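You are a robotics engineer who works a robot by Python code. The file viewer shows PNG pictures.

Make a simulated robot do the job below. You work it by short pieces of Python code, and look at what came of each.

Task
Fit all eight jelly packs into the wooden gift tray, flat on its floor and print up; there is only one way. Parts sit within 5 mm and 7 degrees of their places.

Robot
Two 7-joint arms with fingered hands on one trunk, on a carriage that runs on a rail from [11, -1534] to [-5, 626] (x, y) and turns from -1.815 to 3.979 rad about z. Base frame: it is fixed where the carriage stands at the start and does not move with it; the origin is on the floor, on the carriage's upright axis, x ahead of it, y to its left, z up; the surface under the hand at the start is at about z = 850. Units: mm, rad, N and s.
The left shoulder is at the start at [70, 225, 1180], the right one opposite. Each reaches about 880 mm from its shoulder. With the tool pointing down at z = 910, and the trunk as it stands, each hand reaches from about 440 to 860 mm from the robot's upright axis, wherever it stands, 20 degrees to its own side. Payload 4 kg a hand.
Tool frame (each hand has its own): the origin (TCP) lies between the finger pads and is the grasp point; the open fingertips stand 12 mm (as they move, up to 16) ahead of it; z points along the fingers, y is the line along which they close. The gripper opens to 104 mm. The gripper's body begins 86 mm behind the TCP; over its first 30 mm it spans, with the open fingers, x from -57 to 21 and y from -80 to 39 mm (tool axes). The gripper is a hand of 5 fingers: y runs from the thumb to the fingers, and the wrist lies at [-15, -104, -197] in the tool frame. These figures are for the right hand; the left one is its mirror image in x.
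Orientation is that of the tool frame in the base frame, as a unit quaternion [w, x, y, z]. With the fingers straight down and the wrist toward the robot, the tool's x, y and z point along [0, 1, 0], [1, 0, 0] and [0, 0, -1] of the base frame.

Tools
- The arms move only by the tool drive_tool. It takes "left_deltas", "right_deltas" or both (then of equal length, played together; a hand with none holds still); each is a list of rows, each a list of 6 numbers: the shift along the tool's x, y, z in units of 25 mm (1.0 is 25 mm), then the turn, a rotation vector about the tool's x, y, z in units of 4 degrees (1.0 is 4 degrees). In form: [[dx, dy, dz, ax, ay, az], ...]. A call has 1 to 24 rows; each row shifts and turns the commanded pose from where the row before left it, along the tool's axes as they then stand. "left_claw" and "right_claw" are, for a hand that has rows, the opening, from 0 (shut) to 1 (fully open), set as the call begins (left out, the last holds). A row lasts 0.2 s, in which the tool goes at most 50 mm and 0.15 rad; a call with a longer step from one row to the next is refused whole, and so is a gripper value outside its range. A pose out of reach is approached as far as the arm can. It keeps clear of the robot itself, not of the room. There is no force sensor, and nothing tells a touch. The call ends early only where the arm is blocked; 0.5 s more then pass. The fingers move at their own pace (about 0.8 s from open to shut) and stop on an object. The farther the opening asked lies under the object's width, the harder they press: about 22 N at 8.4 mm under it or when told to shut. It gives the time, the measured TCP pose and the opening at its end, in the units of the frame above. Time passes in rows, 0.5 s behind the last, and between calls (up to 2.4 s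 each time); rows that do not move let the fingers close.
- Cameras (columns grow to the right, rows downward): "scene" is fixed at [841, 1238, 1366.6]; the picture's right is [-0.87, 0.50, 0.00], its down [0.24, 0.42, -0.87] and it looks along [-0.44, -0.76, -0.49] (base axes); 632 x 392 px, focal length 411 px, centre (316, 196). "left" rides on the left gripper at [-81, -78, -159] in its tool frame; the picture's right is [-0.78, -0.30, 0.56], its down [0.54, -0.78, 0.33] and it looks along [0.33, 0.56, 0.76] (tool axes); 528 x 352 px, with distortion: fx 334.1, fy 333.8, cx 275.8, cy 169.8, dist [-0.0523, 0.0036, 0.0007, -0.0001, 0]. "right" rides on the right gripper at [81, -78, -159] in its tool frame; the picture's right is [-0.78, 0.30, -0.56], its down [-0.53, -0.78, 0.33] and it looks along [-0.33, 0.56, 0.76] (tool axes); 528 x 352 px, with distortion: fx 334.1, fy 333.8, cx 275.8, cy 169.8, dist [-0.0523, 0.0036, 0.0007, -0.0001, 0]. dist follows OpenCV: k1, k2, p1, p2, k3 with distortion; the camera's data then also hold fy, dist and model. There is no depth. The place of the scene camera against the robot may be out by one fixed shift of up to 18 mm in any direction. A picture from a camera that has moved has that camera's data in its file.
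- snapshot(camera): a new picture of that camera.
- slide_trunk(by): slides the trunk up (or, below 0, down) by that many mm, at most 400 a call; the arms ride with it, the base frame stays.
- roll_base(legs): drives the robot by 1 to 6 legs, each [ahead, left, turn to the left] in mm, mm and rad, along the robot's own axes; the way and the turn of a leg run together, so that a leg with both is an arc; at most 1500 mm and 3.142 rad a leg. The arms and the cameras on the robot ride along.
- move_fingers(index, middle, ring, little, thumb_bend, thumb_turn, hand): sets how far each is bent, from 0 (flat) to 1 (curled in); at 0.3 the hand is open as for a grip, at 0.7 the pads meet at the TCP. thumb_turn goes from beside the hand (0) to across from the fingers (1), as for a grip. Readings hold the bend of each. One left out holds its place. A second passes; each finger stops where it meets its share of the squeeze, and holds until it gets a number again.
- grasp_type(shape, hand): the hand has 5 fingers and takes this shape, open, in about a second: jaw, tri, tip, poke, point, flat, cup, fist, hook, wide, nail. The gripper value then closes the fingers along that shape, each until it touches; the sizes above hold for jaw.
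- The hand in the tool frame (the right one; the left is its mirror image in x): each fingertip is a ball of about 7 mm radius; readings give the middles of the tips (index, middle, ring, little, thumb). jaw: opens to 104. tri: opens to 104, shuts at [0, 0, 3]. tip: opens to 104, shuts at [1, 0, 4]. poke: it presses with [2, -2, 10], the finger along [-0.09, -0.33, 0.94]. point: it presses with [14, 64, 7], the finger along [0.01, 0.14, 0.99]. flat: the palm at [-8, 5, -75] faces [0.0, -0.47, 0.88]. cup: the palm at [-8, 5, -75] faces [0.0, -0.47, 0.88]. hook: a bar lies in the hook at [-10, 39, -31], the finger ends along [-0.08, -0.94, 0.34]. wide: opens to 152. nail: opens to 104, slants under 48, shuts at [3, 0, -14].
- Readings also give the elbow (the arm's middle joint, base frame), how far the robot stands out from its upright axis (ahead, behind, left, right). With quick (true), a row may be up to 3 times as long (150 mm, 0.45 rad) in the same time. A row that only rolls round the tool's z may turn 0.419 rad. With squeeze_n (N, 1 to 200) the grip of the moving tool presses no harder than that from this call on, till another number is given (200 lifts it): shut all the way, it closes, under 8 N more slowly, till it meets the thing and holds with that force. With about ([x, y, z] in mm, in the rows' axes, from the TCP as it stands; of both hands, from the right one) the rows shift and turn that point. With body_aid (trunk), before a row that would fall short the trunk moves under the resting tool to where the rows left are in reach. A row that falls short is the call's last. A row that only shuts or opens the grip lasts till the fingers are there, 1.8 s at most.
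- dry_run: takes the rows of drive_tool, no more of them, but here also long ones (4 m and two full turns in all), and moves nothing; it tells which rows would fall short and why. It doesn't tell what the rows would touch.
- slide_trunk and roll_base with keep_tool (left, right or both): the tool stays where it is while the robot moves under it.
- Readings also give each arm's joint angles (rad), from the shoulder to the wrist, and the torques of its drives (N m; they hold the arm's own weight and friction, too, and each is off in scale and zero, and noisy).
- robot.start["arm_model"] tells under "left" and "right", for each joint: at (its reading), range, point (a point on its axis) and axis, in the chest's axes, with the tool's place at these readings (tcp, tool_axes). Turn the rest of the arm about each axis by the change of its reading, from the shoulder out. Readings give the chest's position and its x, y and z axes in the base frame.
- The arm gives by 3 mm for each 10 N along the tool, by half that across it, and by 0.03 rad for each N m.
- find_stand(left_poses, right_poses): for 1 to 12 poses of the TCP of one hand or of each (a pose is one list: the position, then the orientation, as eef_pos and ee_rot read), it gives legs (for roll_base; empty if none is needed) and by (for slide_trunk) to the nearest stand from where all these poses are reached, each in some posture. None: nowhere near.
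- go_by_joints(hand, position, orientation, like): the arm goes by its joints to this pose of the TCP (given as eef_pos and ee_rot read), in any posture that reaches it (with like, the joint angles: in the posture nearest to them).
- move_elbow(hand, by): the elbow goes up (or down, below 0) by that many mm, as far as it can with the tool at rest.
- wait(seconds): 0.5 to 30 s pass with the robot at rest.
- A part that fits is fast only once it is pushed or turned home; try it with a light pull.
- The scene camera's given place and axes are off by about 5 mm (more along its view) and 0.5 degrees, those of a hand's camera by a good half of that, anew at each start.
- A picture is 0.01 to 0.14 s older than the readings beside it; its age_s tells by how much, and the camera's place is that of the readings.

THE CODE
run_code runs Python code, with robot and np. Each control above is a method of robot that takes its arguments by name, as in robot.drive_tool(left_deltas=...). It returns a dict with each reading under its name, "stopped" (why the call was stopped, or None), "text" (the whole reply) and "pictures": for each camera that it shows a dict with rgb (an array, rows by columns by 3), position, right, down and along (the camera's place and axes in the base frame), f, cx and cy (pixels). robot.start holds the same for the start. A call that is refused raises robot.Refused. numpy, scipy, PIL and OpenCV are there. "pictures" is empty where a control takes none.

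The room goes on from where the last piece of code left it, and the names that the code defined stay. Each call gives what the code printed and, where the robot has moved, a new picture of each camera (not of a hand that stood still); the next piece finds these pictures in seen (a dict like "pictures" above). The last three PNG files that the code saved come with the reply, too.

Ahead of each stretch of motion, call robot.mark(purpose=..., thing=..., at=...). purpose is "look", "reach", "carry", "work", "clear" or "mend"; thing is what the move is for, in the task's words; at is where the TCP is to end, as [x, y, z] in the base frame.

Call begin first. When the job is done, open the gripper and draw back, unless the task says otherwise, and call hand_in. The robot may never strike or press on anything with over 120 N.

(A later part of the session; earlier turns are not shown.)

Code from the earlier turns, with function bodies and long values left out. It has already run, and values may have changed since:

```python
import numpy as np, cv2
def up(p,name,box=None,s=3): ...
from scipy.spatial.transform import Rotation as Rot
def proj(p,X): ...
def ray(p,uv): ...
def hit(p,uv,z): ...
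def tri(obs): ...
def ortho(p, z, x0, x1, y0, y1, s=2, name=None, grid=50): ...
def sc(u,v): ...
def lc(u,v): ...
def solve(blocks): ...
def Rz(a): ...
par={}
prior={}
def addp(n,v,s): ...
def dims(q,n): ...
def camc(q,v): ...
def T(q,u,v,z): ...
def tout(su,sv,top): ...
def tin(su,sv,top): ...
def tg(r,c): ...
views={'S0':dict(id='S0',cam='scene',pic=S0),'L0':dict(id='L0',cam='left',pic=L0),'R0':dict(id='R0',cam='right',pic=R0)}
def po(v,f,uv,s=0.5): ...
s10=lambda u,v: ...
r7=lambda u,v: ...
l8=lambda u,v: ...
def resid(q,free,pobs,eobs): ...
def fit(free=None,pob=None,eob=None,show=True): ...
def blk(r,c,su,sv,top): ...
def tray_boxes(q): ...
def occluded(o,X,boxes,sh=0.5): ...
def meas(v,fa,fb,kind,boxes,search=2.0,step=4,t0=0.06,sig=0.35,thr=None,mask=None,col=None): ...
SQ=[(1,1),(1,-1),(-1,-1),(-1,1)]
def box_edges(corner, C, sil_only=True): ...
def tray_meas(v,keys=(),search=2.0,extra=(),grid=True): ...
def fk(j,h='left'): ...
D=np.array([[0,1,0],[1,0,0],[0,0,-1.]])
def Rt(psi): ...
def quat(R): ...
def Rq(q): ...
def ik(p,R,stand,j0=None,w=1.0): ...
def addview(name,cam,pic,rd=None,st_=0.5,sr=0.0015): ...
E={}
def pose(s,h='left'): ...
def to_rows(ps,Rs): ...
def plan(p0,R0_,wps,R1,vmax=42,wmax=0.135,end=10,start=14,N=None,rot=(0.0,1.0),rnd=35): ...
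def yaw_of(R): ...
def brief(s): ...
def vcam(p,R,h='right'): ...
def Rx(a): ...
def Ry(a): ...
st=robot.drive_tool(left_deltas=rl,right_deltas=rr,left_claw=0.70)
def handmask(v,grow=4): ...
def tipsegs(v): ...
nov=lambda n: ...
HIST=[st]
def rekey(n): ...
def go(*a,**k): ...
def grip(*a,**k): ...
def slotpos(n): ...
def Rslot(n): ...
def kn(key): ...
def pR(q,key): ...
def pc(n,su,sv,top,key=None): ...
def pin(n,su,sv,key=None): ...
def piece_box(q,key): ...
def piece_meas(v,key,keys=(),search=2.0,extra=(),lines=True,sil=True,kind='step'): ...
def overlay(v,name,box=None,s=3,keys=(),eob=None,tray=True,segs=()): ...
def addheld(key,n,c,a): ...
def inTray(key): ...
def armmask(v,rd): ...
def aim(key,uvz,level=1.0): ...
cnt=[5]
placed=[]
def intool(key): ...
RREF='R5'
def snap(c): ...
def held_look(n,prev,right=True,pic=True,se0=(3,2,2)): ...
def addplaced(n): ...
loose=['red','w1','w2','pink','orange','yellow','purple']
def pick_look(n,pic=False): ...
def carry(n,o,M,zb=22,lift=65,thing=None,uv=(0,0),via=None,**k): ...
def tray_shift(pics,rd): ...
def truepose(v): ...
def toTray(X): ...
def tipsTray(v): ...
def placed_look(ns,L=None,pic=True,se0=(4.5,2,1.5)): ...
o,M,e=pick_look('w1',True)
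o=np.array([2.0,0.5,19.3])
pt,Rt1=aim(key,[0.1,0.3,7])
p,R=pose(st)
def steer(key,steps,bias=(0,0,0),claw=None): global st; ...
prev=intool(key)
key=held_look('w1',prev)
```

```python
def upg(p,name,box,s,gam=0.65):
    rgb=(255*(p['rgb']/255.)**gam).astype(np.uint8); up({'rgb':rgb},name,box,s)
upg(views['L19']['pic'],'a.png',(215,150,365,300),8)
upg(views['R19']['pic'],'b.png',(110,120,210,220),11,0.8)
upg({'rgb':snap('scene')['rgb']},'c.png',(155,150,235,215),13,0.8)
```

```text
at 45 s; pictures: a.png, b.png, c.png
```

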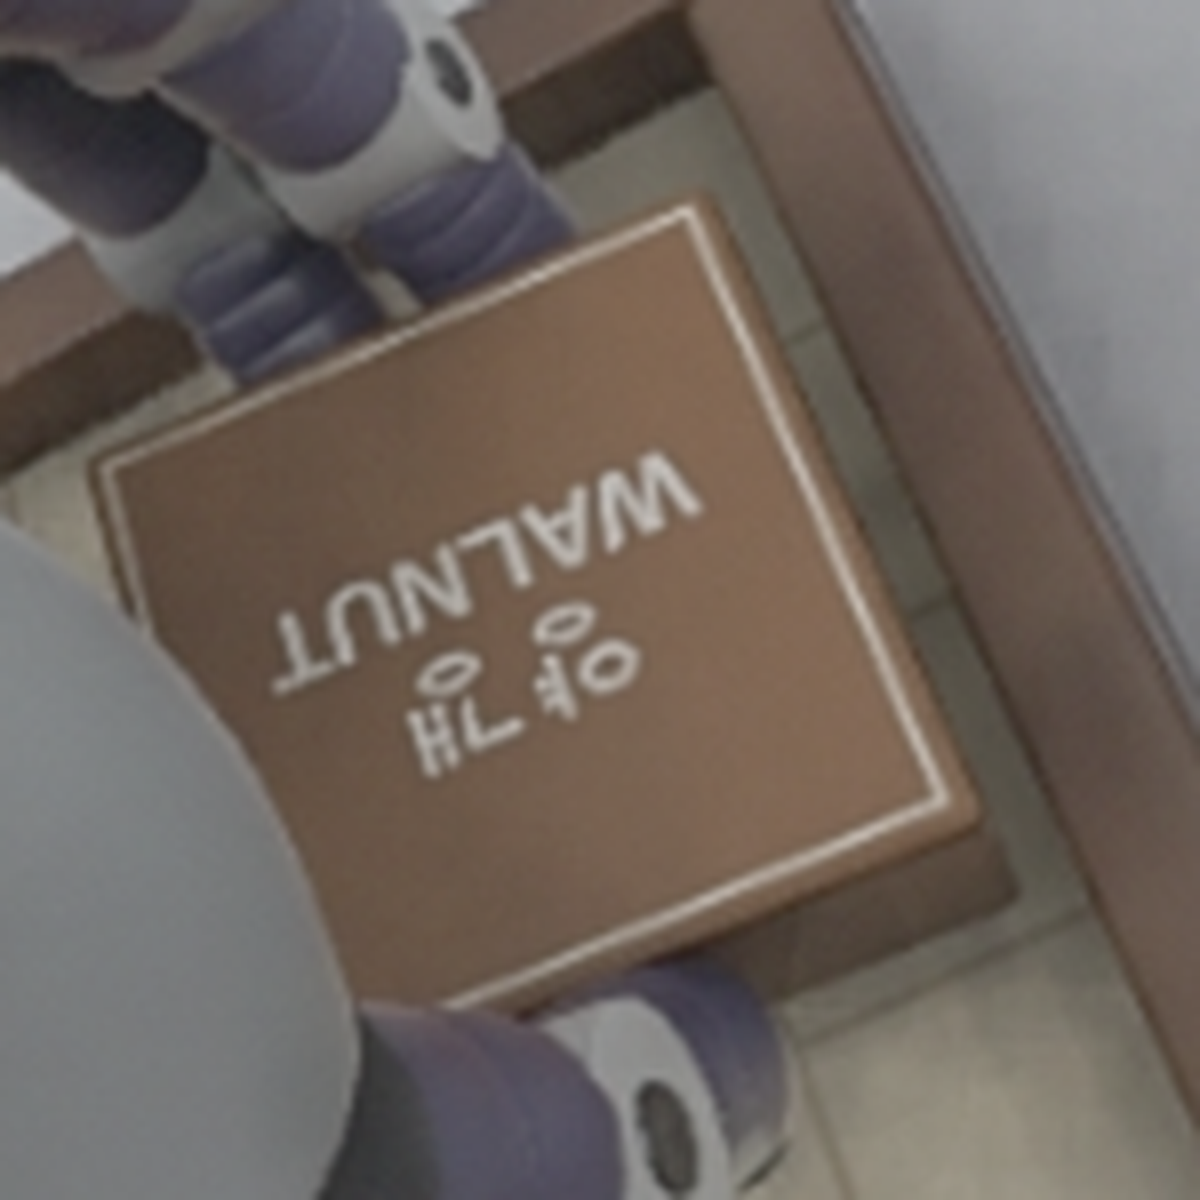

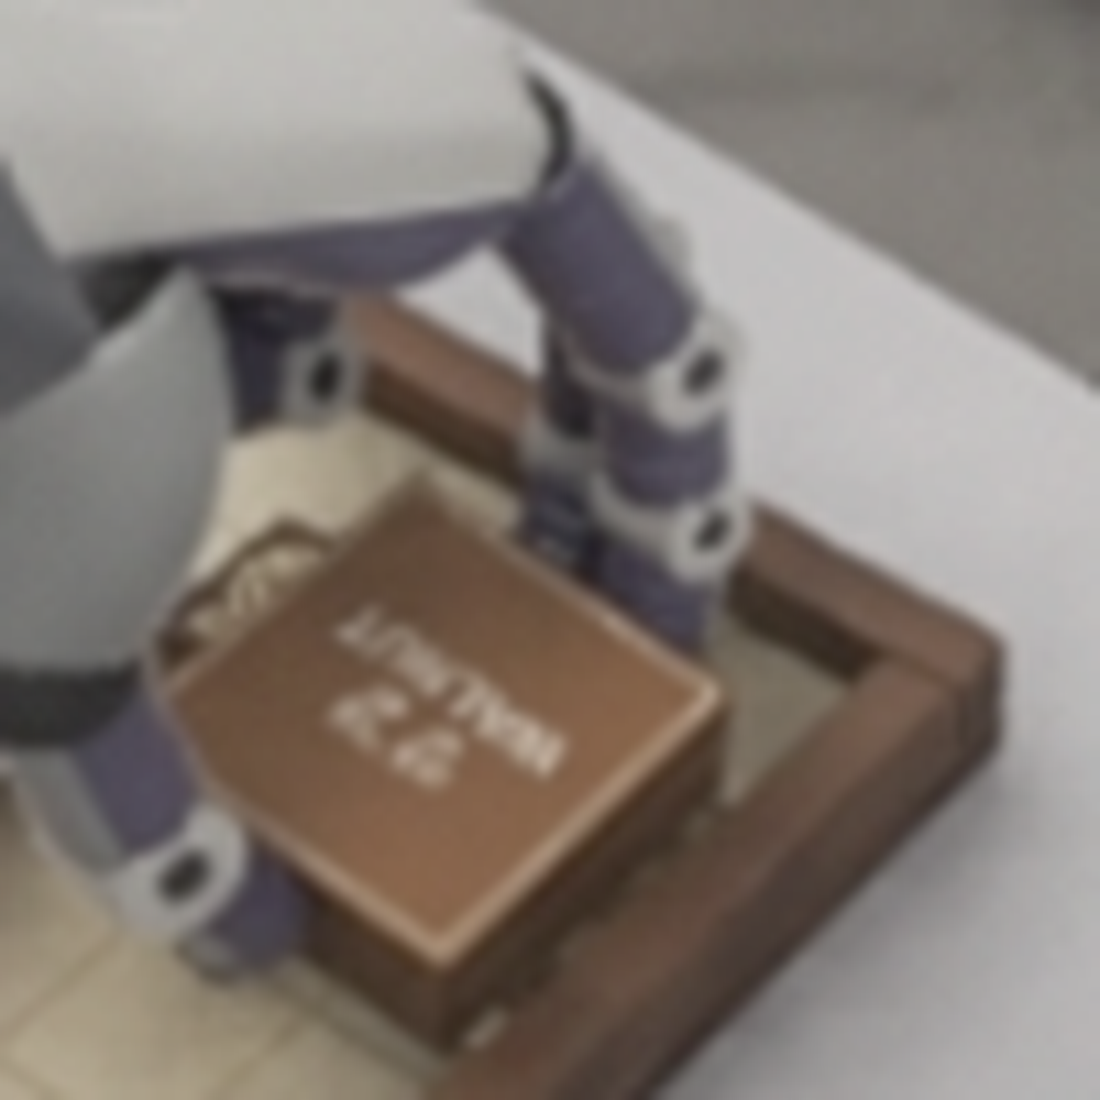

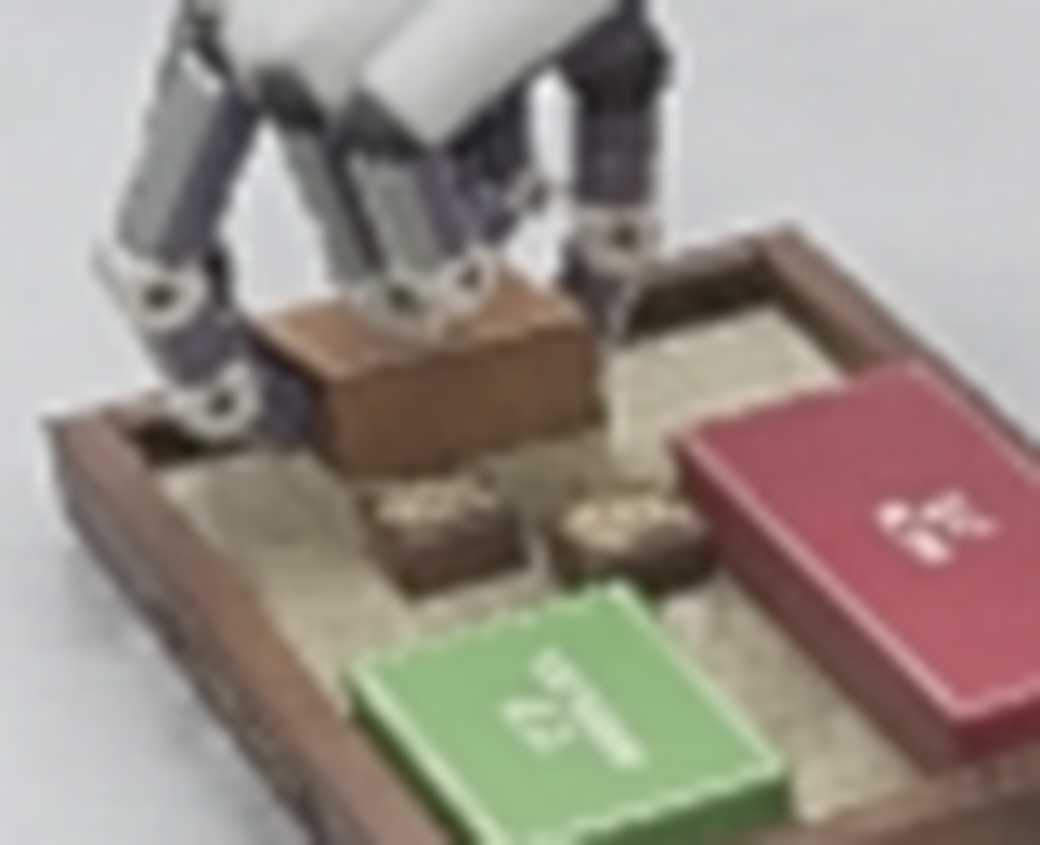

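```python
def thumbmask(v,grow=3):
    V=views[v]; m=np.zeros((352,528),np.uint8)
    cv2.fillPoly(m,[np.array([(0,215),(110,135),(160,105),(205,115),(208,170),(200,200),(220,215),(243,238),(258,262),(263,280),(262,352),(0,352)])],1)
    C=camc(par,dict(V,id='none')); p,R=pose(V['rd']); t=np.array(V['rd']['left_fingertips'])[4]
    X=p+R@t; uv=proj(C,X)[0]; rad=7.5*334/np.linalg.norm(X-C['position'])+grow; mid=proj(C,p+R@(t+[0,-8,-20]))[0]
    for a,b,w in [(uv,mid,rad),(mid,np.array((240,305)),rad+4)]: cv2.line(m,tuple(a.astype(int)),tuple(b.astype(int)),1,int(2*w))
    return m>0
def held_lines(L,key,se):
    n=kn(key); m=thumbmask(L)
    return [e for e in [meas(L,pin(n,*SQ[i],key),pin(n,*SQ[(i+1)%4],key),'bright',[],se,t0=0.04,step=4,sig=0.2,mask=m,thr=8) for i in range(4)] if e]
def refit(key,L,Rv,pts=(),se0=(2,1.5,1.2)):
    n=kn(key); keys=placed+[key]; free=[m for m in par if m.startswith((L+'_',key+'_')+((Rv+'_',) if Rv else ()))]
    for k in ('_r0','_r1'): prior[key+k]=(0,0.2)
    for se in se0:
        et=tray_meas(L,keys,search=2)+(tray_meas(Rv,keys,search=2) if Rv else [])
        if pts and se==se0[0]: fit(free=free,pob=list(pts),eob=et,show=False)
        eo=et+held_lines(L,key,se)+piece_meas(L,key,keys,search=1.0,lines=False)+(piece_meas(Rv,key,keys,search=1.0,lines=False) if Rv else [])
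        r=fit(free=free,pob=list(pts),eob=eo,show=False)
    E[L]=[e for e in eo if e[0]==L]
    if Rv: E[Rv]=[e for e in eo if e[0]==Rv]
    d,rv=inTray(key); print(key,d.round(2),rv.round(2),'rms %.2f'%np.sqrt(np.mean(r.fun**2)),'in tool',intool(key)[0].round(1))
    print(' bottom corners',[(toTray(pc(n,*k,0,key)(par))-toTray(slotpos(n))).round(1).tolist() for k in SQ])
a8=lambda u,v:np.array([215+u/8,150+v/8]); b11=lambda u,v:np.array([110+u/11,120+v/11])
pts=[('L19',pin('w1',1,1,key),a8(105,469),.4),('L19',pin('w1',1,-1,key),a8(690,212),.4),('L19',pin('w1',-1,-1,key),a8(944,800),.4),('L19',pc('w1',-1,-1,0,key),a8(1022,898),.7),
     ('R19',pc('w1',1,1,1,key),b11(418,470),.6),('R19',pc('w1',1,-1,1,key),b11(726,690),.6),('R19',pc('w1',-1,-1,1,key),b11(441,965),.6),('R19',pc('w1',-1,-1,0,key),b11(452,1058),.6)]
refit(key,'L19','R19',pts)
overlay('L19','a.png',(200,120,400,330),5,keys=[key]); overlay('R19','b.png',(110,120,210,220),10,keys=[key])
print(tipsTray('L19').round(1))
```

```text
H19_w1 [ 0.14  4.14 11.04] [ 9.09 -1.25 -0.4 ] rms 0.41 in tool [ 6.6  0.1 17.7]
 bottom corners [[26.4, 29.7, 15.7], [26.1, -21.9, 7.5], [-26.1, -21.4, 6.4], [-25.8, 30.2, 14.6]]
[[ 46.2 -88.7  26.3]
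 [ 45.  -71.5  24.5]
 [-17.6 -80.2  24.5]]
at 45 s; pictures: a.png, b.png
```

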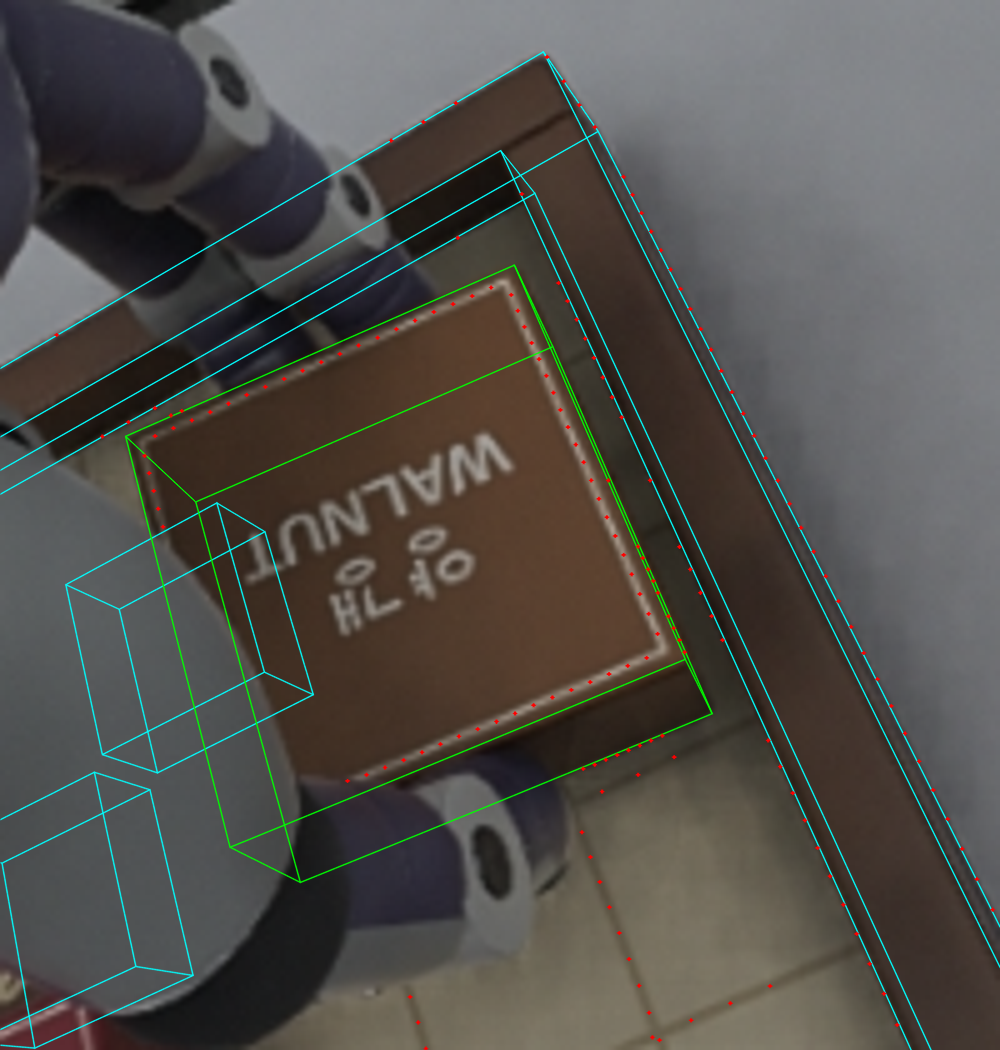

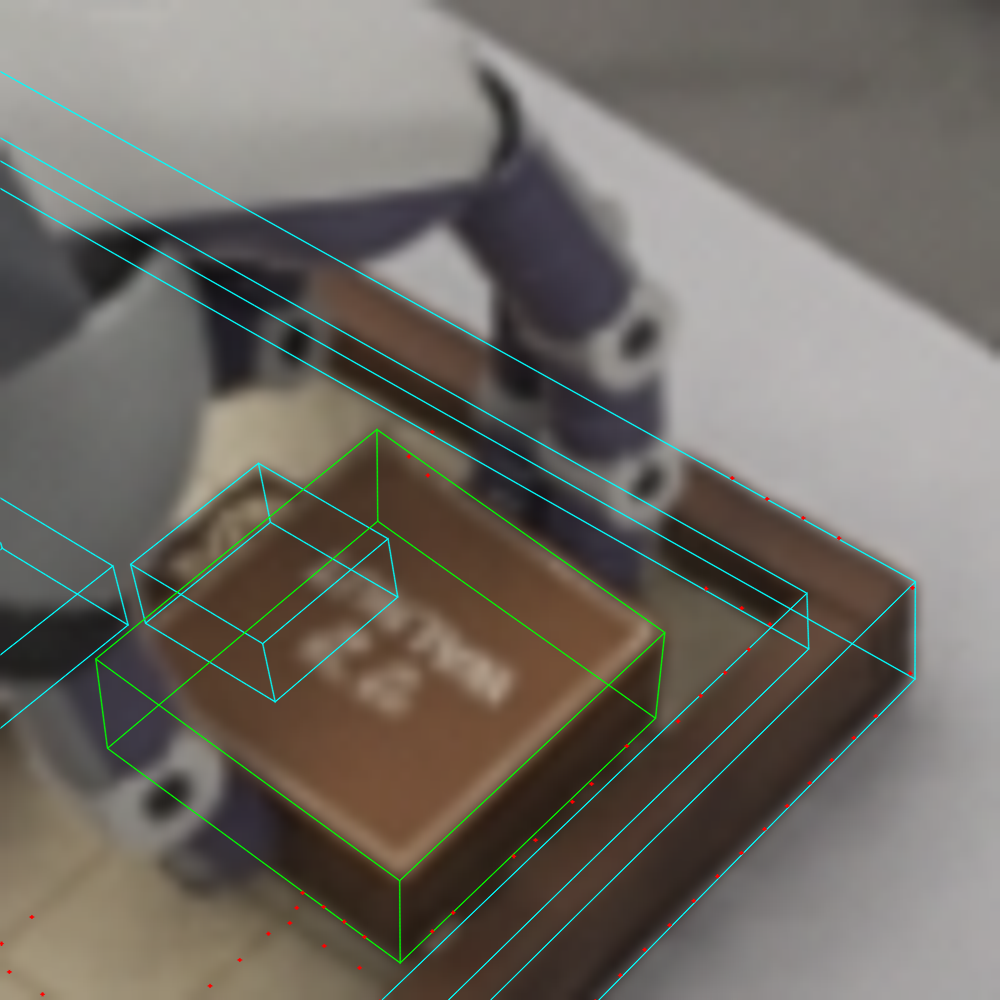

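```python
st_now=st
for i in (17,18):
    st=views[f'L{i}']['rd']; k=f'H{i}_w1'; print('old',inTray(k))
    refit(k,f'L{i}',f'R{i}',se0=(4,3,2,1.5))
    overlay(f'L{i}',f'a{i}.png',(200,120,400,330),5,keys=[k])
for i,n in ((11,'red'),(12,'red'),(7,'green')):
    st=views[f'L{i}']['rd']; k=f'H{i}_{n}'; print('old',inTray(k)); pl_=placed; placed=[] if n=='green' else ['greenP']
    refit(k,f'L{i}',f'R{i}',se0=(2,1.5)); placed=pl_
st=st_now
```

```text
old (array([-1.98355799, -1.16623139, 22.17870669]), array([-1.67218303,  0.84321616, -0.49168872]))
H17_w1 [-1.94 -1.16 22.06] [-1.74  0.85 -0.45] rms 0.48 in tool [ 1.1 -0.6 18.5]
 bottom corners [[24.4, 24.7, 20.9], [24.0, -27.5, 22.5], [-28.3, -27.1, 23.2], [-27.9, 25.2, 21.7]]
old (array([0.62534721, 2.15628689, 7.68606461]), array([10.55164372,  0.35827642,  0.63235904]))
H18_w1 [0.21 2.49 9.73] [13.04 -0.07  1.05] rms 0.37 in tool [ 3.8  0.1 18.3]
 bottom corners [[25.9, 28.4, 15.7], [26.8, -22.5, 3.9], [-25.4, -23.4, 3.7], [-26.4, 27.5, 15.5]]
old (array([-0.73641906,  0.32025861, 22.27403436]), array([-1.67505712,  0.68165491, -0.49385564]))
H11_red [-0.77  0.31 22.63] [-1.53  0.58 -0.51] rms 0.65 in tool [-0.6 -0.8 23.5]
 bottom corners [[25.9, 66.7, 20.6], [24.8, -66.6, 24.1], [-27.5, -66.1, 24.7], [-26.3, 67.2, 21.1]]
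old (array([-0.32790647, -0.31688306,  7.9667512 ]), array([-0.02869023,  0.68865841, -0.03801967]))
H12_red [-0.47 -0.03  8.64] [0.66 0.61 0.13] rms 0.68 in tool [ 0.9 -1.2 22.8]
 bottom corners [[25.5, 66.7, 9.1], [25.8, -66.6, 7.6], [-26.4, -66.8, 8.1], [-26.7, 66.6, 9.7]]
old (array([-0.77470027, -1.07104571,  7.9083627 ]), array([0.351936  , 0.07902399, 0.09189376]))
H7_green [-0.78 -1.05  8.03] [ 0.42 -0.03  0.17] rms 0.47 in tool [-1.3 -2.3 22.7]
 bottom corners [[25.2, 38.7, 8.3], [25.5, -40.6, 7.8], [-26.8, -40.8, 7.7], [-27.0, 38.5, 8.3]]
at 45 s; pictures: a17.png, a18.png
```

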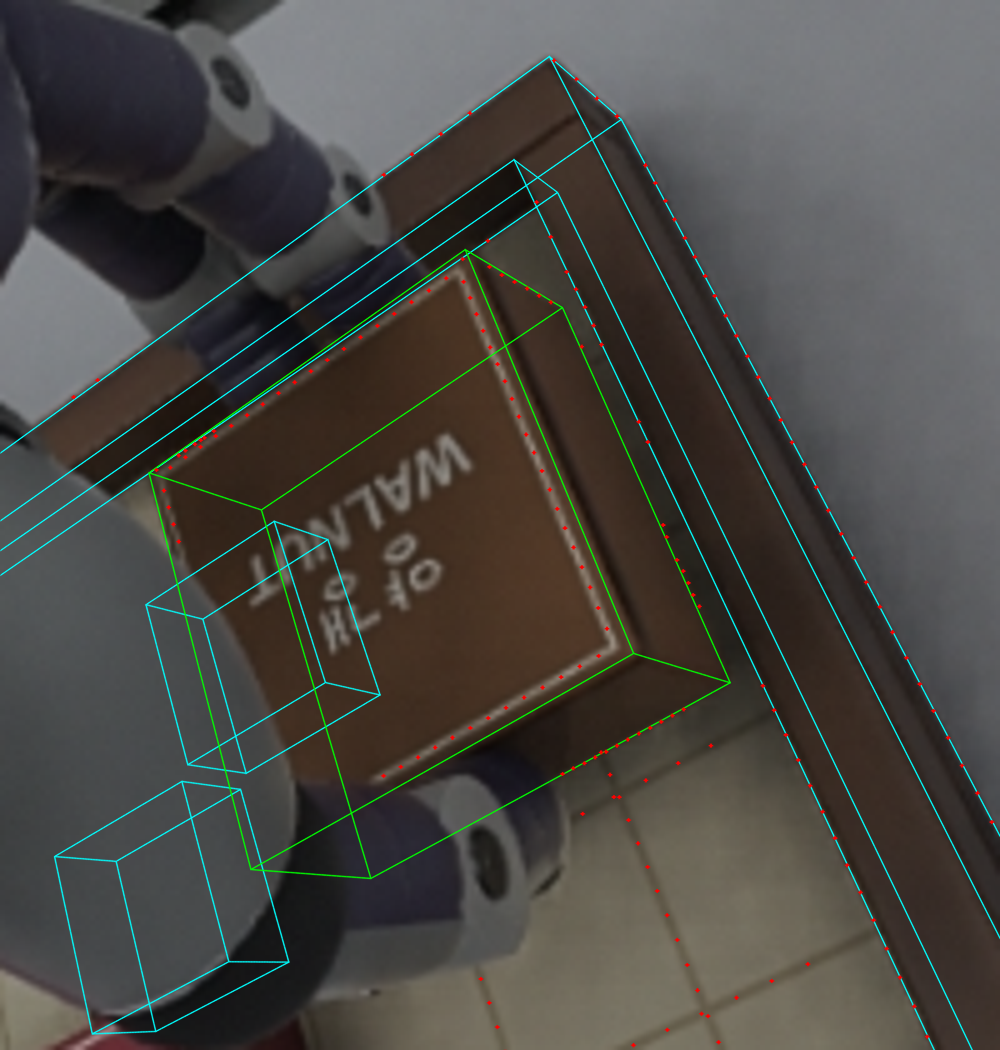

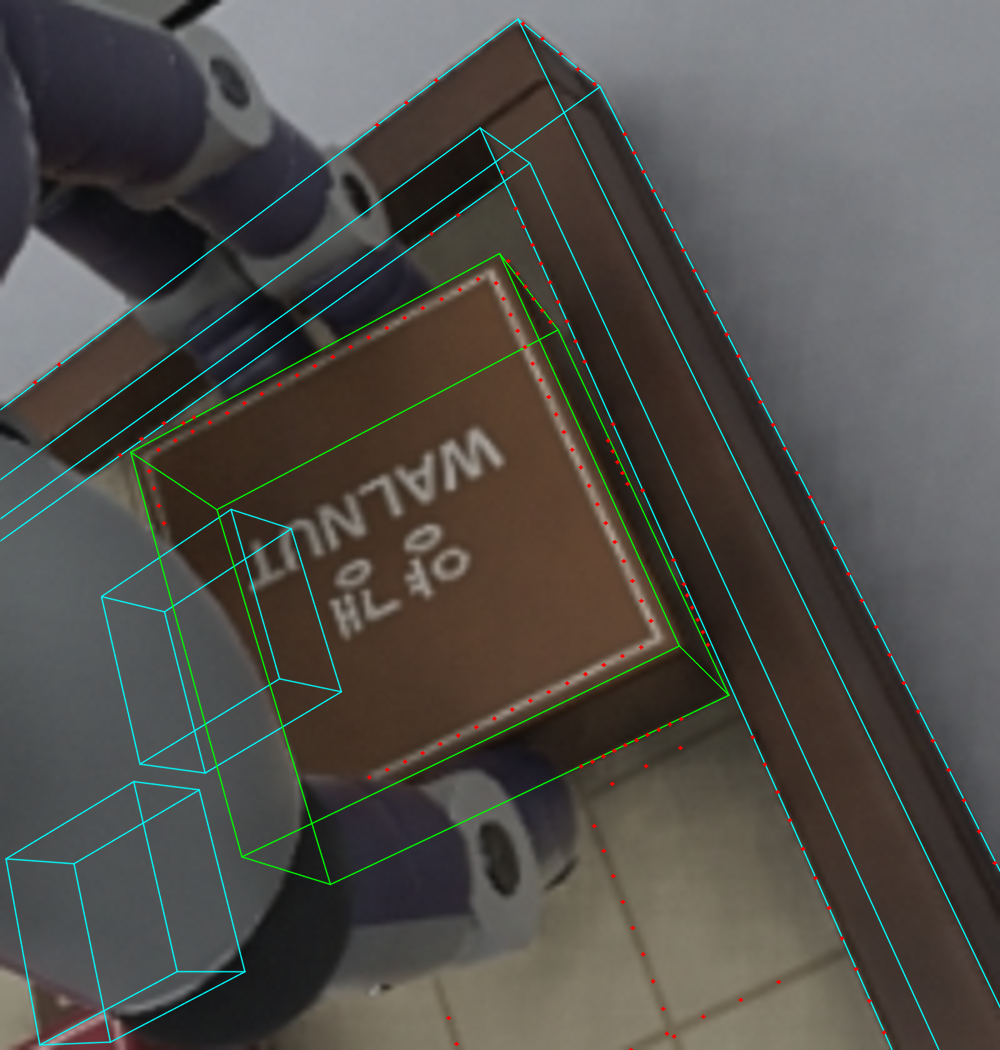

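```python
def held_look(n,prev,pic=True,se0=(4,2.5,1.5,1.2),box=(200,100,450,335)):
    cnt[0]+=1;i=cnt[0]; L,Rv,key=f'L{i}',f'R{i}',f'H{i}_{n}'
    addview(L,'left',snap('left'),st,1.0); handmask(L)
    p,R=pose(st); M=R@prev[1]; a=np.arctan2(M[1,0],M[0,0]); addheld(key,n,p+R@prev[0],a)
    r=Rot.from_matrix(Rz(a).T@M).as_rotvec(); par[key+'_r0'],par[key+'_r1']=r[:2]
    addview(Rv,'right',snap('right'),st,0.8); armmask(Rv,st)
    for k in range(3):
        for w in 'tr': addp(f'{Rv}_{w}{k}',par[f'{RREF}_{w}{k}'],0.8 if w=='t' else 0.0015)
    for se in (4,2): fit(free=[m for m in par if m.startswith((L+'_',Rv+'_'))],pob=[],eob=tray_meas(L,placed+[key],search=se)+tray_meas(Rv,placed+[key]),show=False)
    p,R=truepose(L); c=p+R@prev[0]; par[key+'_x'],par[key+'_y'],par[key+'_z']=c
    refit(key,L,Rv,se0=se0)
    if pic:
        overlay(L,'a.png',box,4,keys=placed+[key]); c=proj(camc(par,views[Rv]),pc(n,0,0,.5,key)(par))[0].astype(int)
        overlay(Rv,'b.png',(max(c[0]-60,0),c[1]-50,max(c[0]-60,0)+120,c[1]+50),7,keys=[key])
    return key
def intool(key):
    v='L'+key[1:].split('_')[0] if key[0]=='H' else f'L{cnt[0]}'
    p,R=truepose(v); return R.T@(pc(kn(key),0,0,0,key)(par)-p),R.T@pR(par,key)
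key='H19_w1'; prev=intool(key)
steer(key,[((0.1,3.8,12.3),0),((0.1,2.2,12.3),.1),((0.1,0.8,12.2),.25),((0.1,0.1,12),.4)],bias=np.array([0,0,1.5]))
key=held_look('w1',prev)
```

```text
aim [663.7 255.4 893.8]
t 46.3 stop None pos [662.7 256.8 891.7] yaw 4.48 tilt [  1.36 -12.12] gap 48.6 
 tips [[-7.9, 31.0, 4.2], [9.1, 32.6, 3.7], [24.7, -4.3, -66.4], [37.3, -4.8, -70.8], [1.1, -31.3, 3.1]] 
 j [1.105, 0.094, -1.155, 1.274, 0.501, -1.288, 1.21] elbow [376.3, 567.1, 1034.3] tq [17.83, -1.52, 5.03, 4.15, -0.24, 0.7, 0.06] chest [-2.8, 329.1, 1180.4]
H20_w1 [-0.04  1.74 12.48] [ 5.65 -0.59 -0.66] rms 0.44 in tool [ 6.6  0.  16.3]
 bottom corners [[26.4, 27.4, 15.3], [25.8, -24.6, 10.2], [-26.5, -23.9, 9.7], [-25.9, 28.1, 14.8]]
at 46 s; pictures: scene, left, a.png, b.png
```

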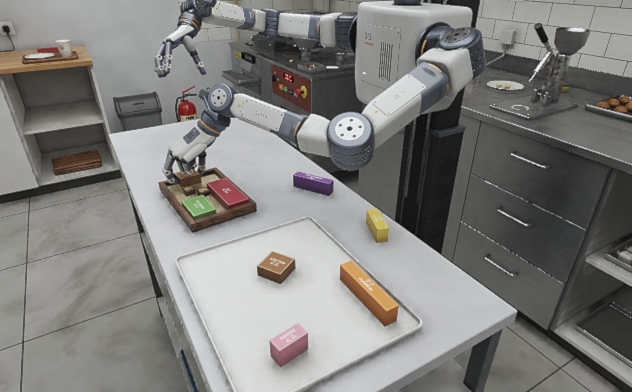

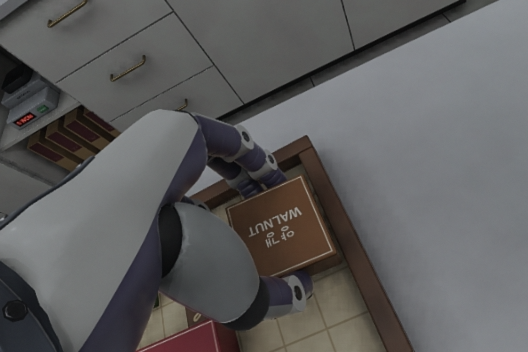

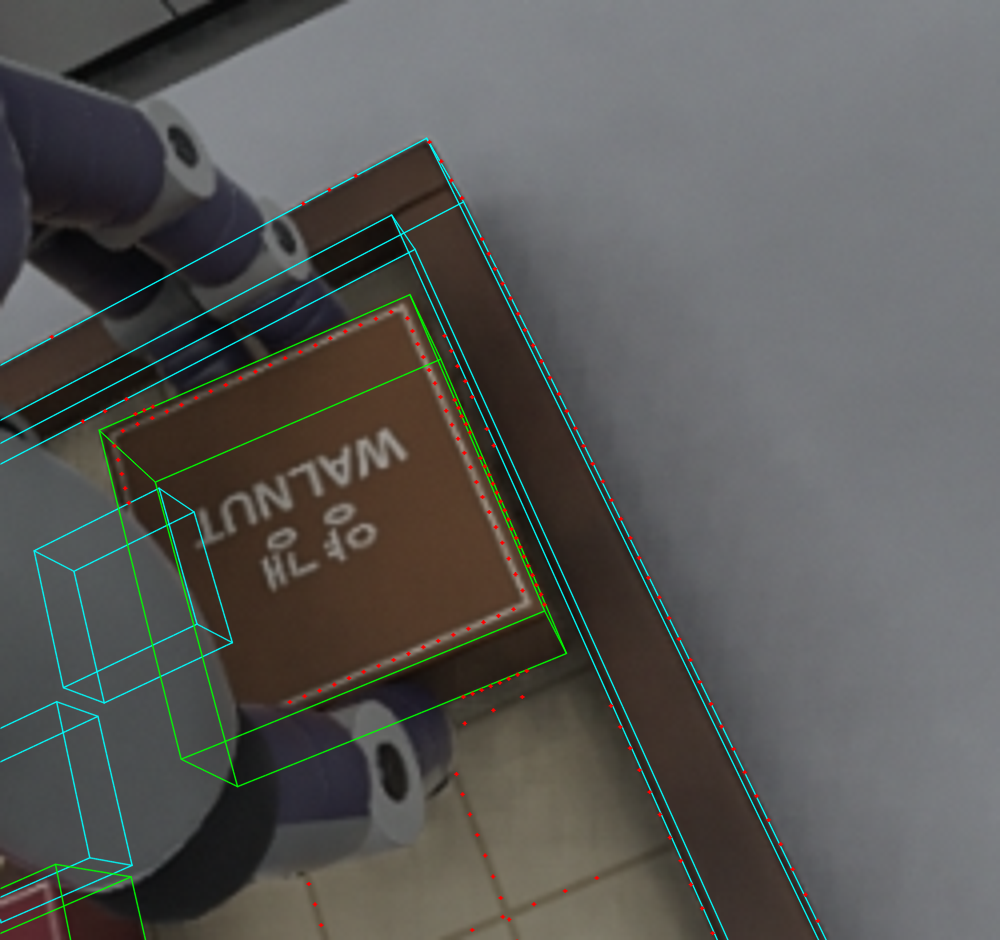

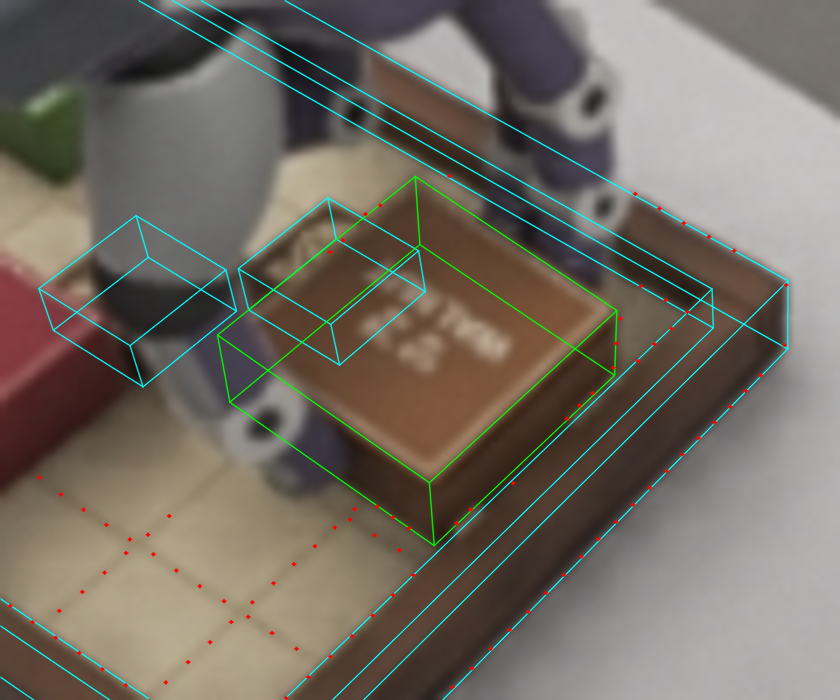

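```python
prev=intool(key)
steer(key,[((0,1.0,13.6),.1),((0,-0.1,13.6),.3),((0,-0.4,13.2),.45),((0,-0.4,11.5),.45),((0,-0.4,9),.45)],bias=np.array([0,0,0]))
key=held_look('w1',prev)
```

```text
aim [662.9 255.5 888.3]
t 47.6 stop None pos [663.3 255.9 888.8] yaw 5.07 tilt [  1.87 -14.95] gap 48.6 
 tips [[-7.9, 31.0, 4.2], [9.1, 32.6, 3.7], [24.7, -4.3, -66.4], [37.3, -4.8, -70.8], [1.1, -31.3, 3.1]] 
 j [1.08, 0.112, -1.138, 1.293, 0.494, -1.253, 1.232] elbow [369.8, 574.4, 1030.6] tq [18.49, -2.9, 4.9, 5.49, -0.17, 1.38, 0.22] chest [-2.7, 329.4, 1180.4]
H21_w1 [-0.11 -0.57  9.  ] [-2.5  -0.54 -0.29] rms 0.47 in tool [ 6.1 -1.  16.7]
 bottom corners [[26.2, 25.4, 8.1], [25.9, -26.8, 10.4], [-26.4, -26.6, 9.9], [-26.1, 25.7, 7.6]]
at 48 s; pictures: scene, left, a.png, b.png
```

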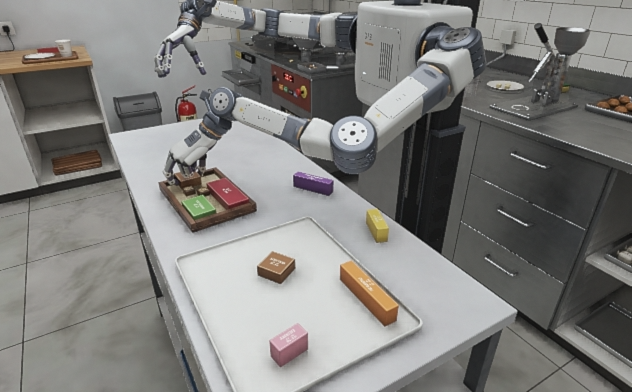

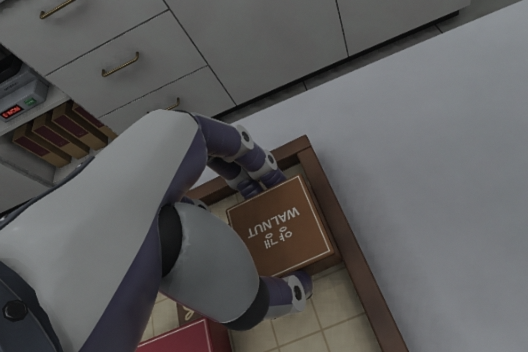

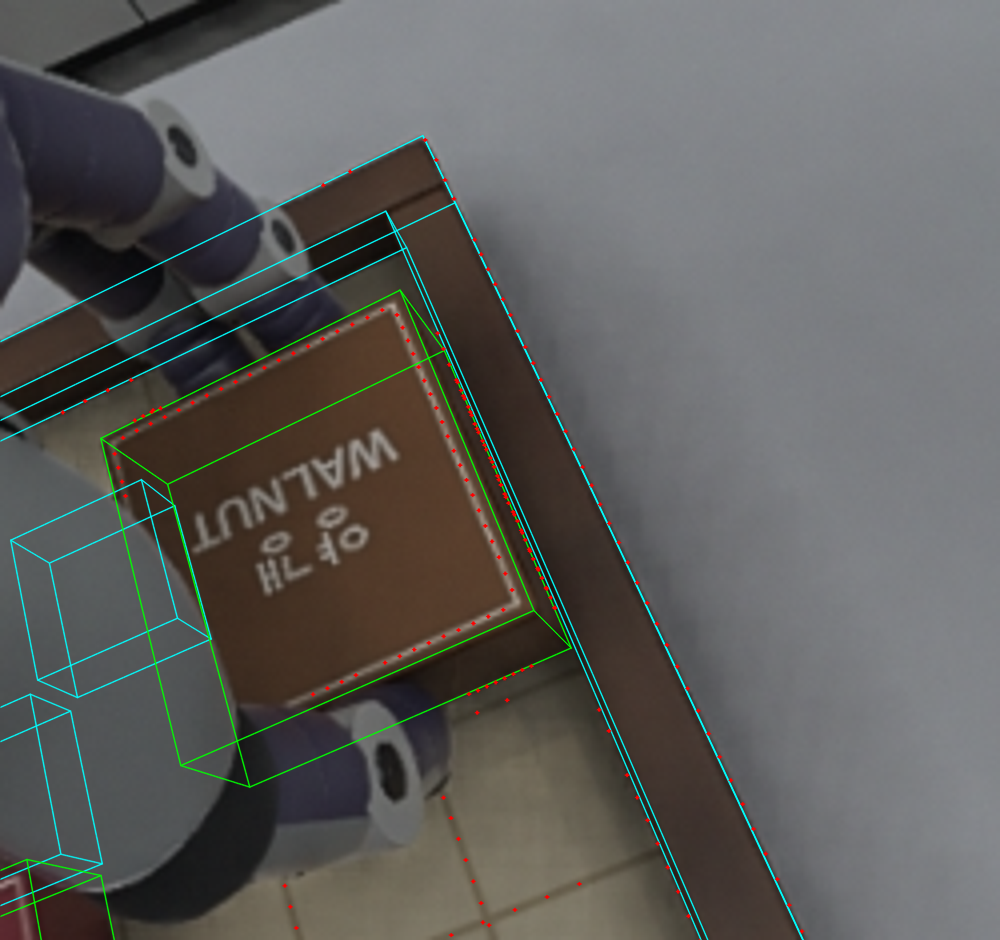

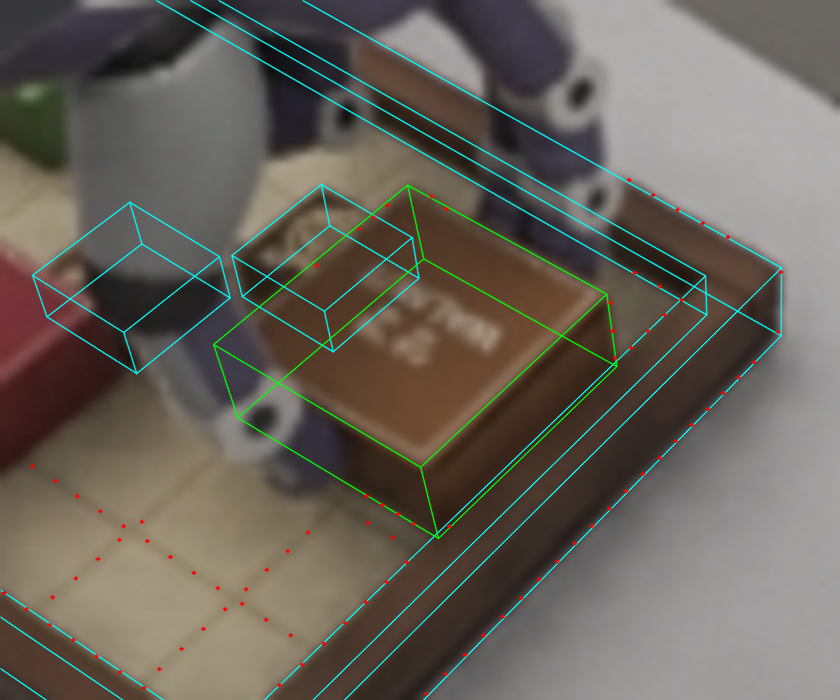

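```python
robot.mark(purpose='carry',thing='first walnut jelly pack',at=list(slotpos('w1')+[0,0,18]))
steer(key,[((0,0.1,7.5),.1),((0,0.2,4.5),.3),((0,0.2,2),.5),((0,0.2,0.4),.6)])
robot.mark(purpose='clear',thing='first walnut jelly pack',at=list(slotpos('w1')+[0,0,80]))
grip(59/104)
placed_look('w1')
```

```text
aim [663.5 256.2 880.2]
t 48.6 stop None pos [663.8 255.9 880.5] yaw 5.23 tilt [  1.36 -13.87] gap 48.7 
 tips [[-8.4, 33.0, 4.0], [9.1, 32.6, 3.7], [24.7, -4.3, -66.4], [37.3, -4.8, -70.8], [-0.3, -31.0, 3.0]] 
 j [1.079, 0.098, -1.147, 1.265, 0.49, -1.253, 1.223] elbow [368.7, 569.5, 1025.9] tq [18.23, -2.81, 4.47, 4.63, -0.02, 0.92, 0.1] chest [-3.1, 329.2, 1180.5]
t 50.0 stop None pos [664.  255.1 879.5] yaw 5.23 tilt [  1.36 -13.87] gap 58.8 
 tips [[-8.6, 37.4, 4.0], [8.8, 37.0, 2.8], [24.5, -5.7, -58.6], [37.4, -8.3, -64.8], [1.0, -37.9, 2.9]] 
 j [1.075, 0.096, -1.147, 1.262, 0.489, -1.248, 1.225] elbow [373.9, 564.2, 1028.0] tq [19.09, -1.13, 5.12, 4.86, -0.45, 0.68, 0.07] chest [-2.6, 328.8, 1180.4]
w1P [ 0.99 -0.39] yaw -0.2
L22 rms 0.64 tips [[52.0, -92.7, 15.1], [51.5, -75.5, 12.1], [-23.4, -83.6, 13.8]]
at 50 s; pictures: scene, left, a.png
```

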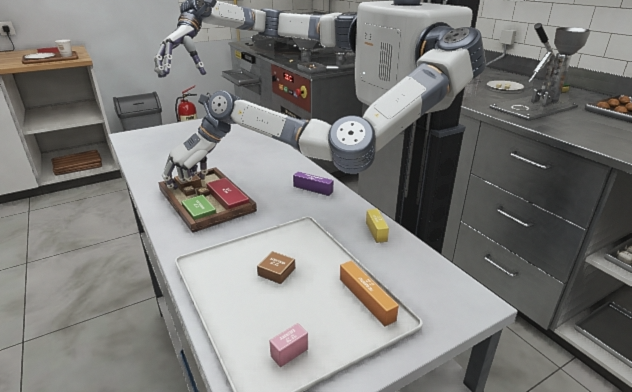

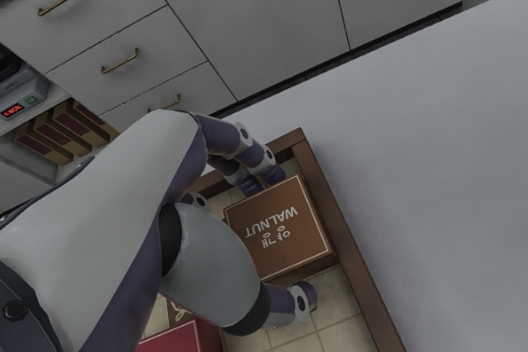

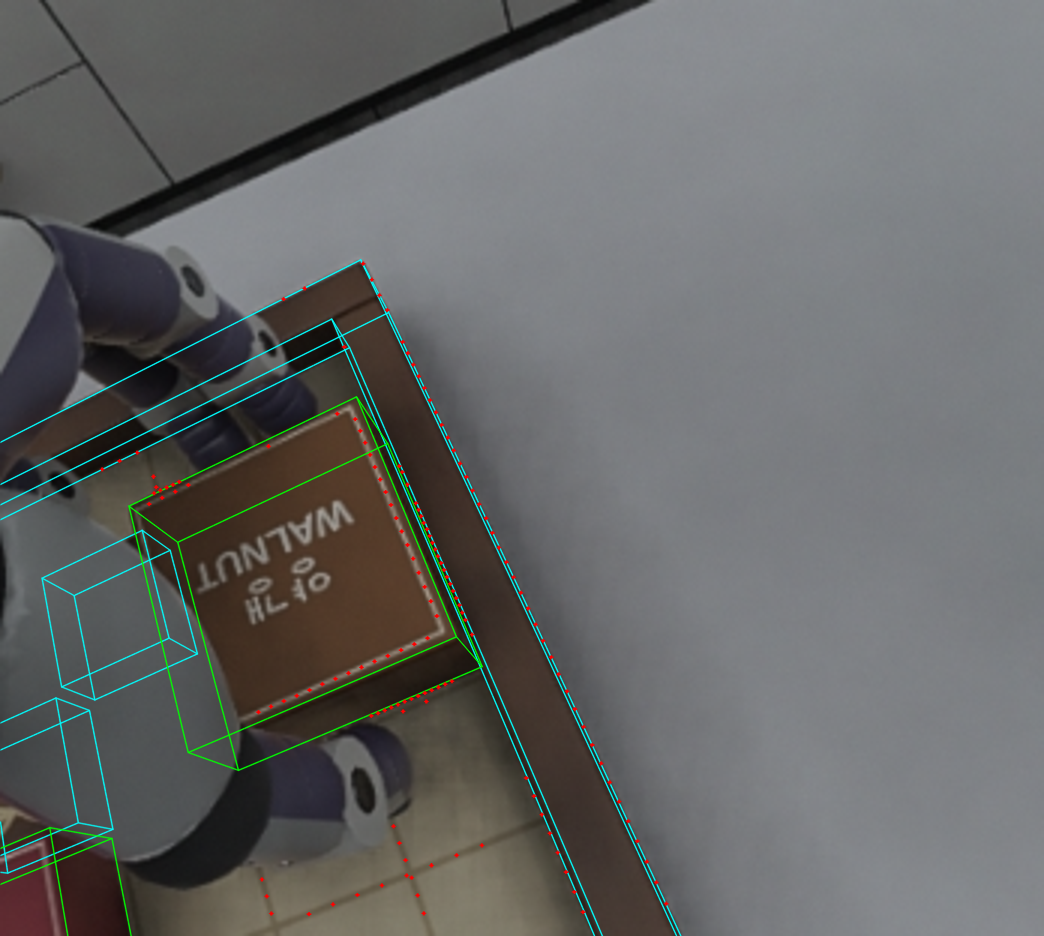

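```python
def reach(n,psi,dz,claw,thing,lift=60,zc=None,rot=(.12,.85),via=None,shift=(0,0,0)):
    g=pc(n,0,0,1)(par); p,R=pose(st); R1=Rt(psi); g=g+R1@np.array(shift,float); zc=zc or max(p[2]+lift,g[2]+45)
    wps=[[p[0],p[1],zc]]+([[*via,zc]] if via else [])+[[g[0],g[1],zc],g+[0,0,dz]]; k=dict(vmax=45,end=6,start=10,rot=rot)
    rows=plan(p,R,wps,R1,**k); d=robot.dry_run(left_deltas=rows) if len(rows)<=24 else {'text':f'{len(rows)} rows'}
    if 'every row' not in d['text']: print(d['text']); return False
    robot.mark(purpose='reach',thing=thing,at=list(g+[0,0,dz])); go(wps,R1,claw=claw/104,**k); return True
if reach('w2',np.degrees(par['w2_a'])-90,-0.5,68,'second walnut jelly pack'):
    o,M,e=pick_look('w2',True)
    if e<1 and np.abs(o[:2]).max()<3.5: grip(44/104,18)
```

```text
17 rows; aim [608.5 676.  876.9] -58.28
t 53.8 stop None pos [607.3 677.  877.2] yaw -58.20 tilt [0. 0.] gap 66.6 
 tips [[-9.1, 41.1, 4.1], [9.1, 41.5, 3.9], [25.2, -6.8, -55.5], [36.0, -7.9, -62.2], [0.2, -41.9, 2.7]] 
 j [0.951, 0.941, -0.883, 1.274, 1.679, -1.183, -0.899] elbow [246.6, 819.6, 1066.7] tq [15.27, 7.34, 6.67, 3.74, 0.63, 0.65, 0.13] chest [-2.7, 328.6, 1182.3]
w2 in tool [-0.2  1.6 23. ] yaw diff -0.08 rms 0.50 132 view [ 0.   0.4 -0.3]
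t 55.4 stop None pos [606.9 677.  877.4] yaw -58.20 tilt [0. 0.] gap 46.8 
 tips [[-9.4, 30.8, 3.4], [9.0, 30.5, 4.0], [24.8, -7.2, -60.9], [36.6, -7.3, -67.3], [-0.1, -31.8, 3.7]] 
 j [0.949, 0.941, -0.883, 1.278, 1.679, -1.183, -0.897] elbow [246.6, 819.6, 1066.7] tq [15.69, 6.81, 6.48, 3.62, 0.67, 0.66, 0.12] chest [-2.7, 328.6, 1182.3]
at 55 s; pictures: scene, left, a.png
```

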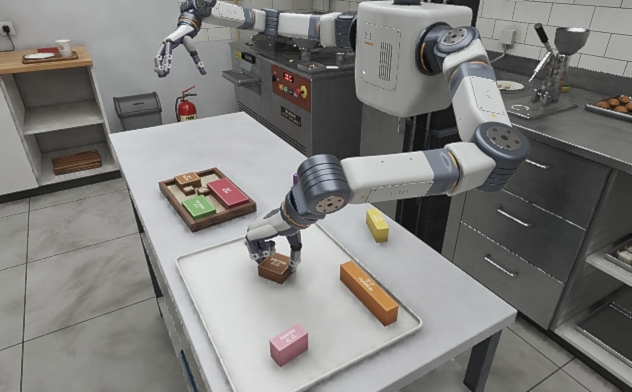

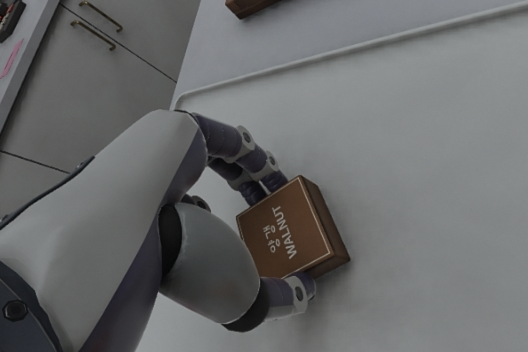

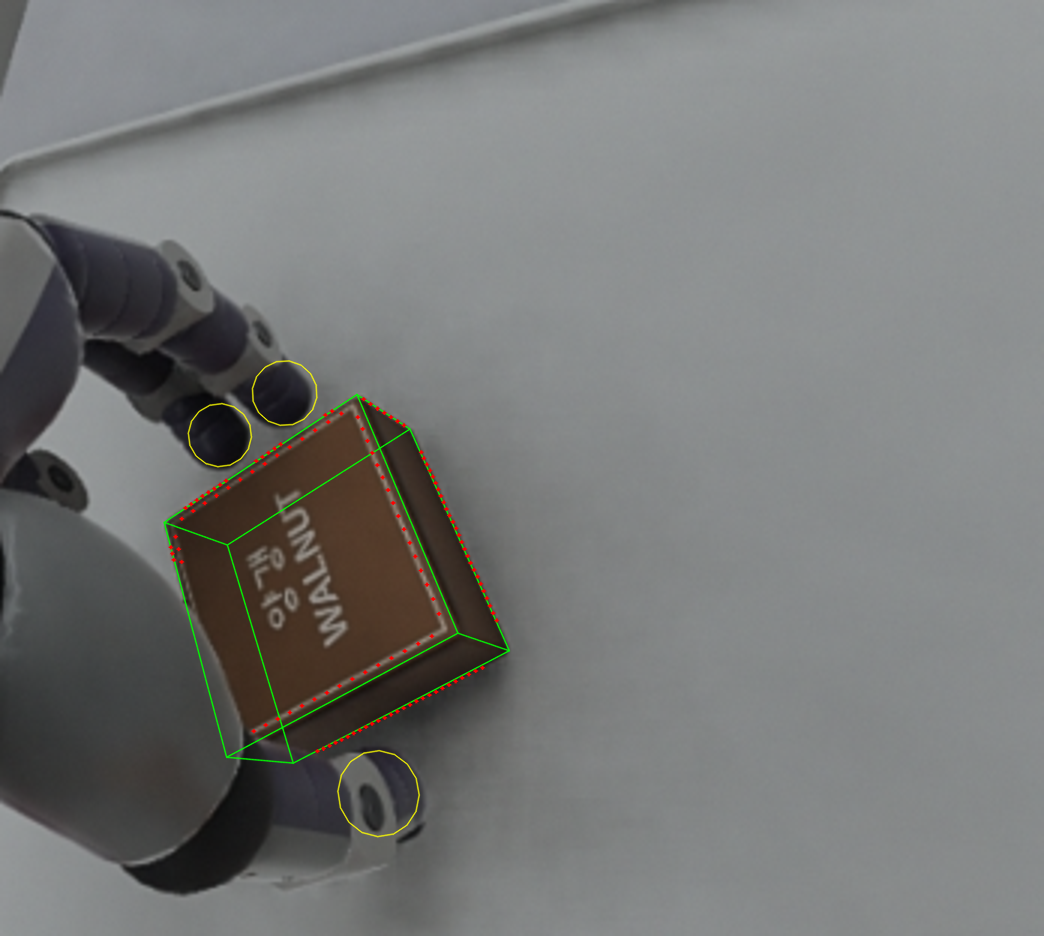

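```python
o=np.array([-0.2,0.0,23.0]); prev=(o,D.T)
if carry('w2',o,M,zb=29,uv=(0,2),thing='second walnut jelly pack'):
    loose.remove('w2'); key=held_look('w2',prev)
```

```text
14 rows; aim [609.9 255.4 913.5] -85.30
t 58.7 stop None pos [611.3 254.  910.4] yaw -85.53 tilt [-0.02  0.46] gap 47.7 
 tips [[-9.4, 30.8, 3.4], [8.7, 31.1, 4.0], [25.7, -3.9, -65.6], [36.8, -5.2, -69.8], [-0.2, -33.2, 3.2]] 
 j [1.216, 0.131, -1.124, 1.075, 1.471, -1.227, -0.707] elbow [390.1, 578.0, 1069.0] tq [20.22, -0.15, 5.64, 4.59, 0.56, 0.88, 0.13] chest [-2.2, 328.5, 1177.8]
H24_w2 [-0.34  2.91 26.17] [ 0.95  2.22 -0.6 ] rms 0.42 in tool [-1.9 -3.2 21.6]
 bottom corners [[25.5, -23.5, 24.7], [-26.7, -22.9, 26.8], [-26.2, 29.3, 27.6], [26.0, 28.8, 25.6]]
at 59 s; pictures: scene, left, a.png, b.png
```

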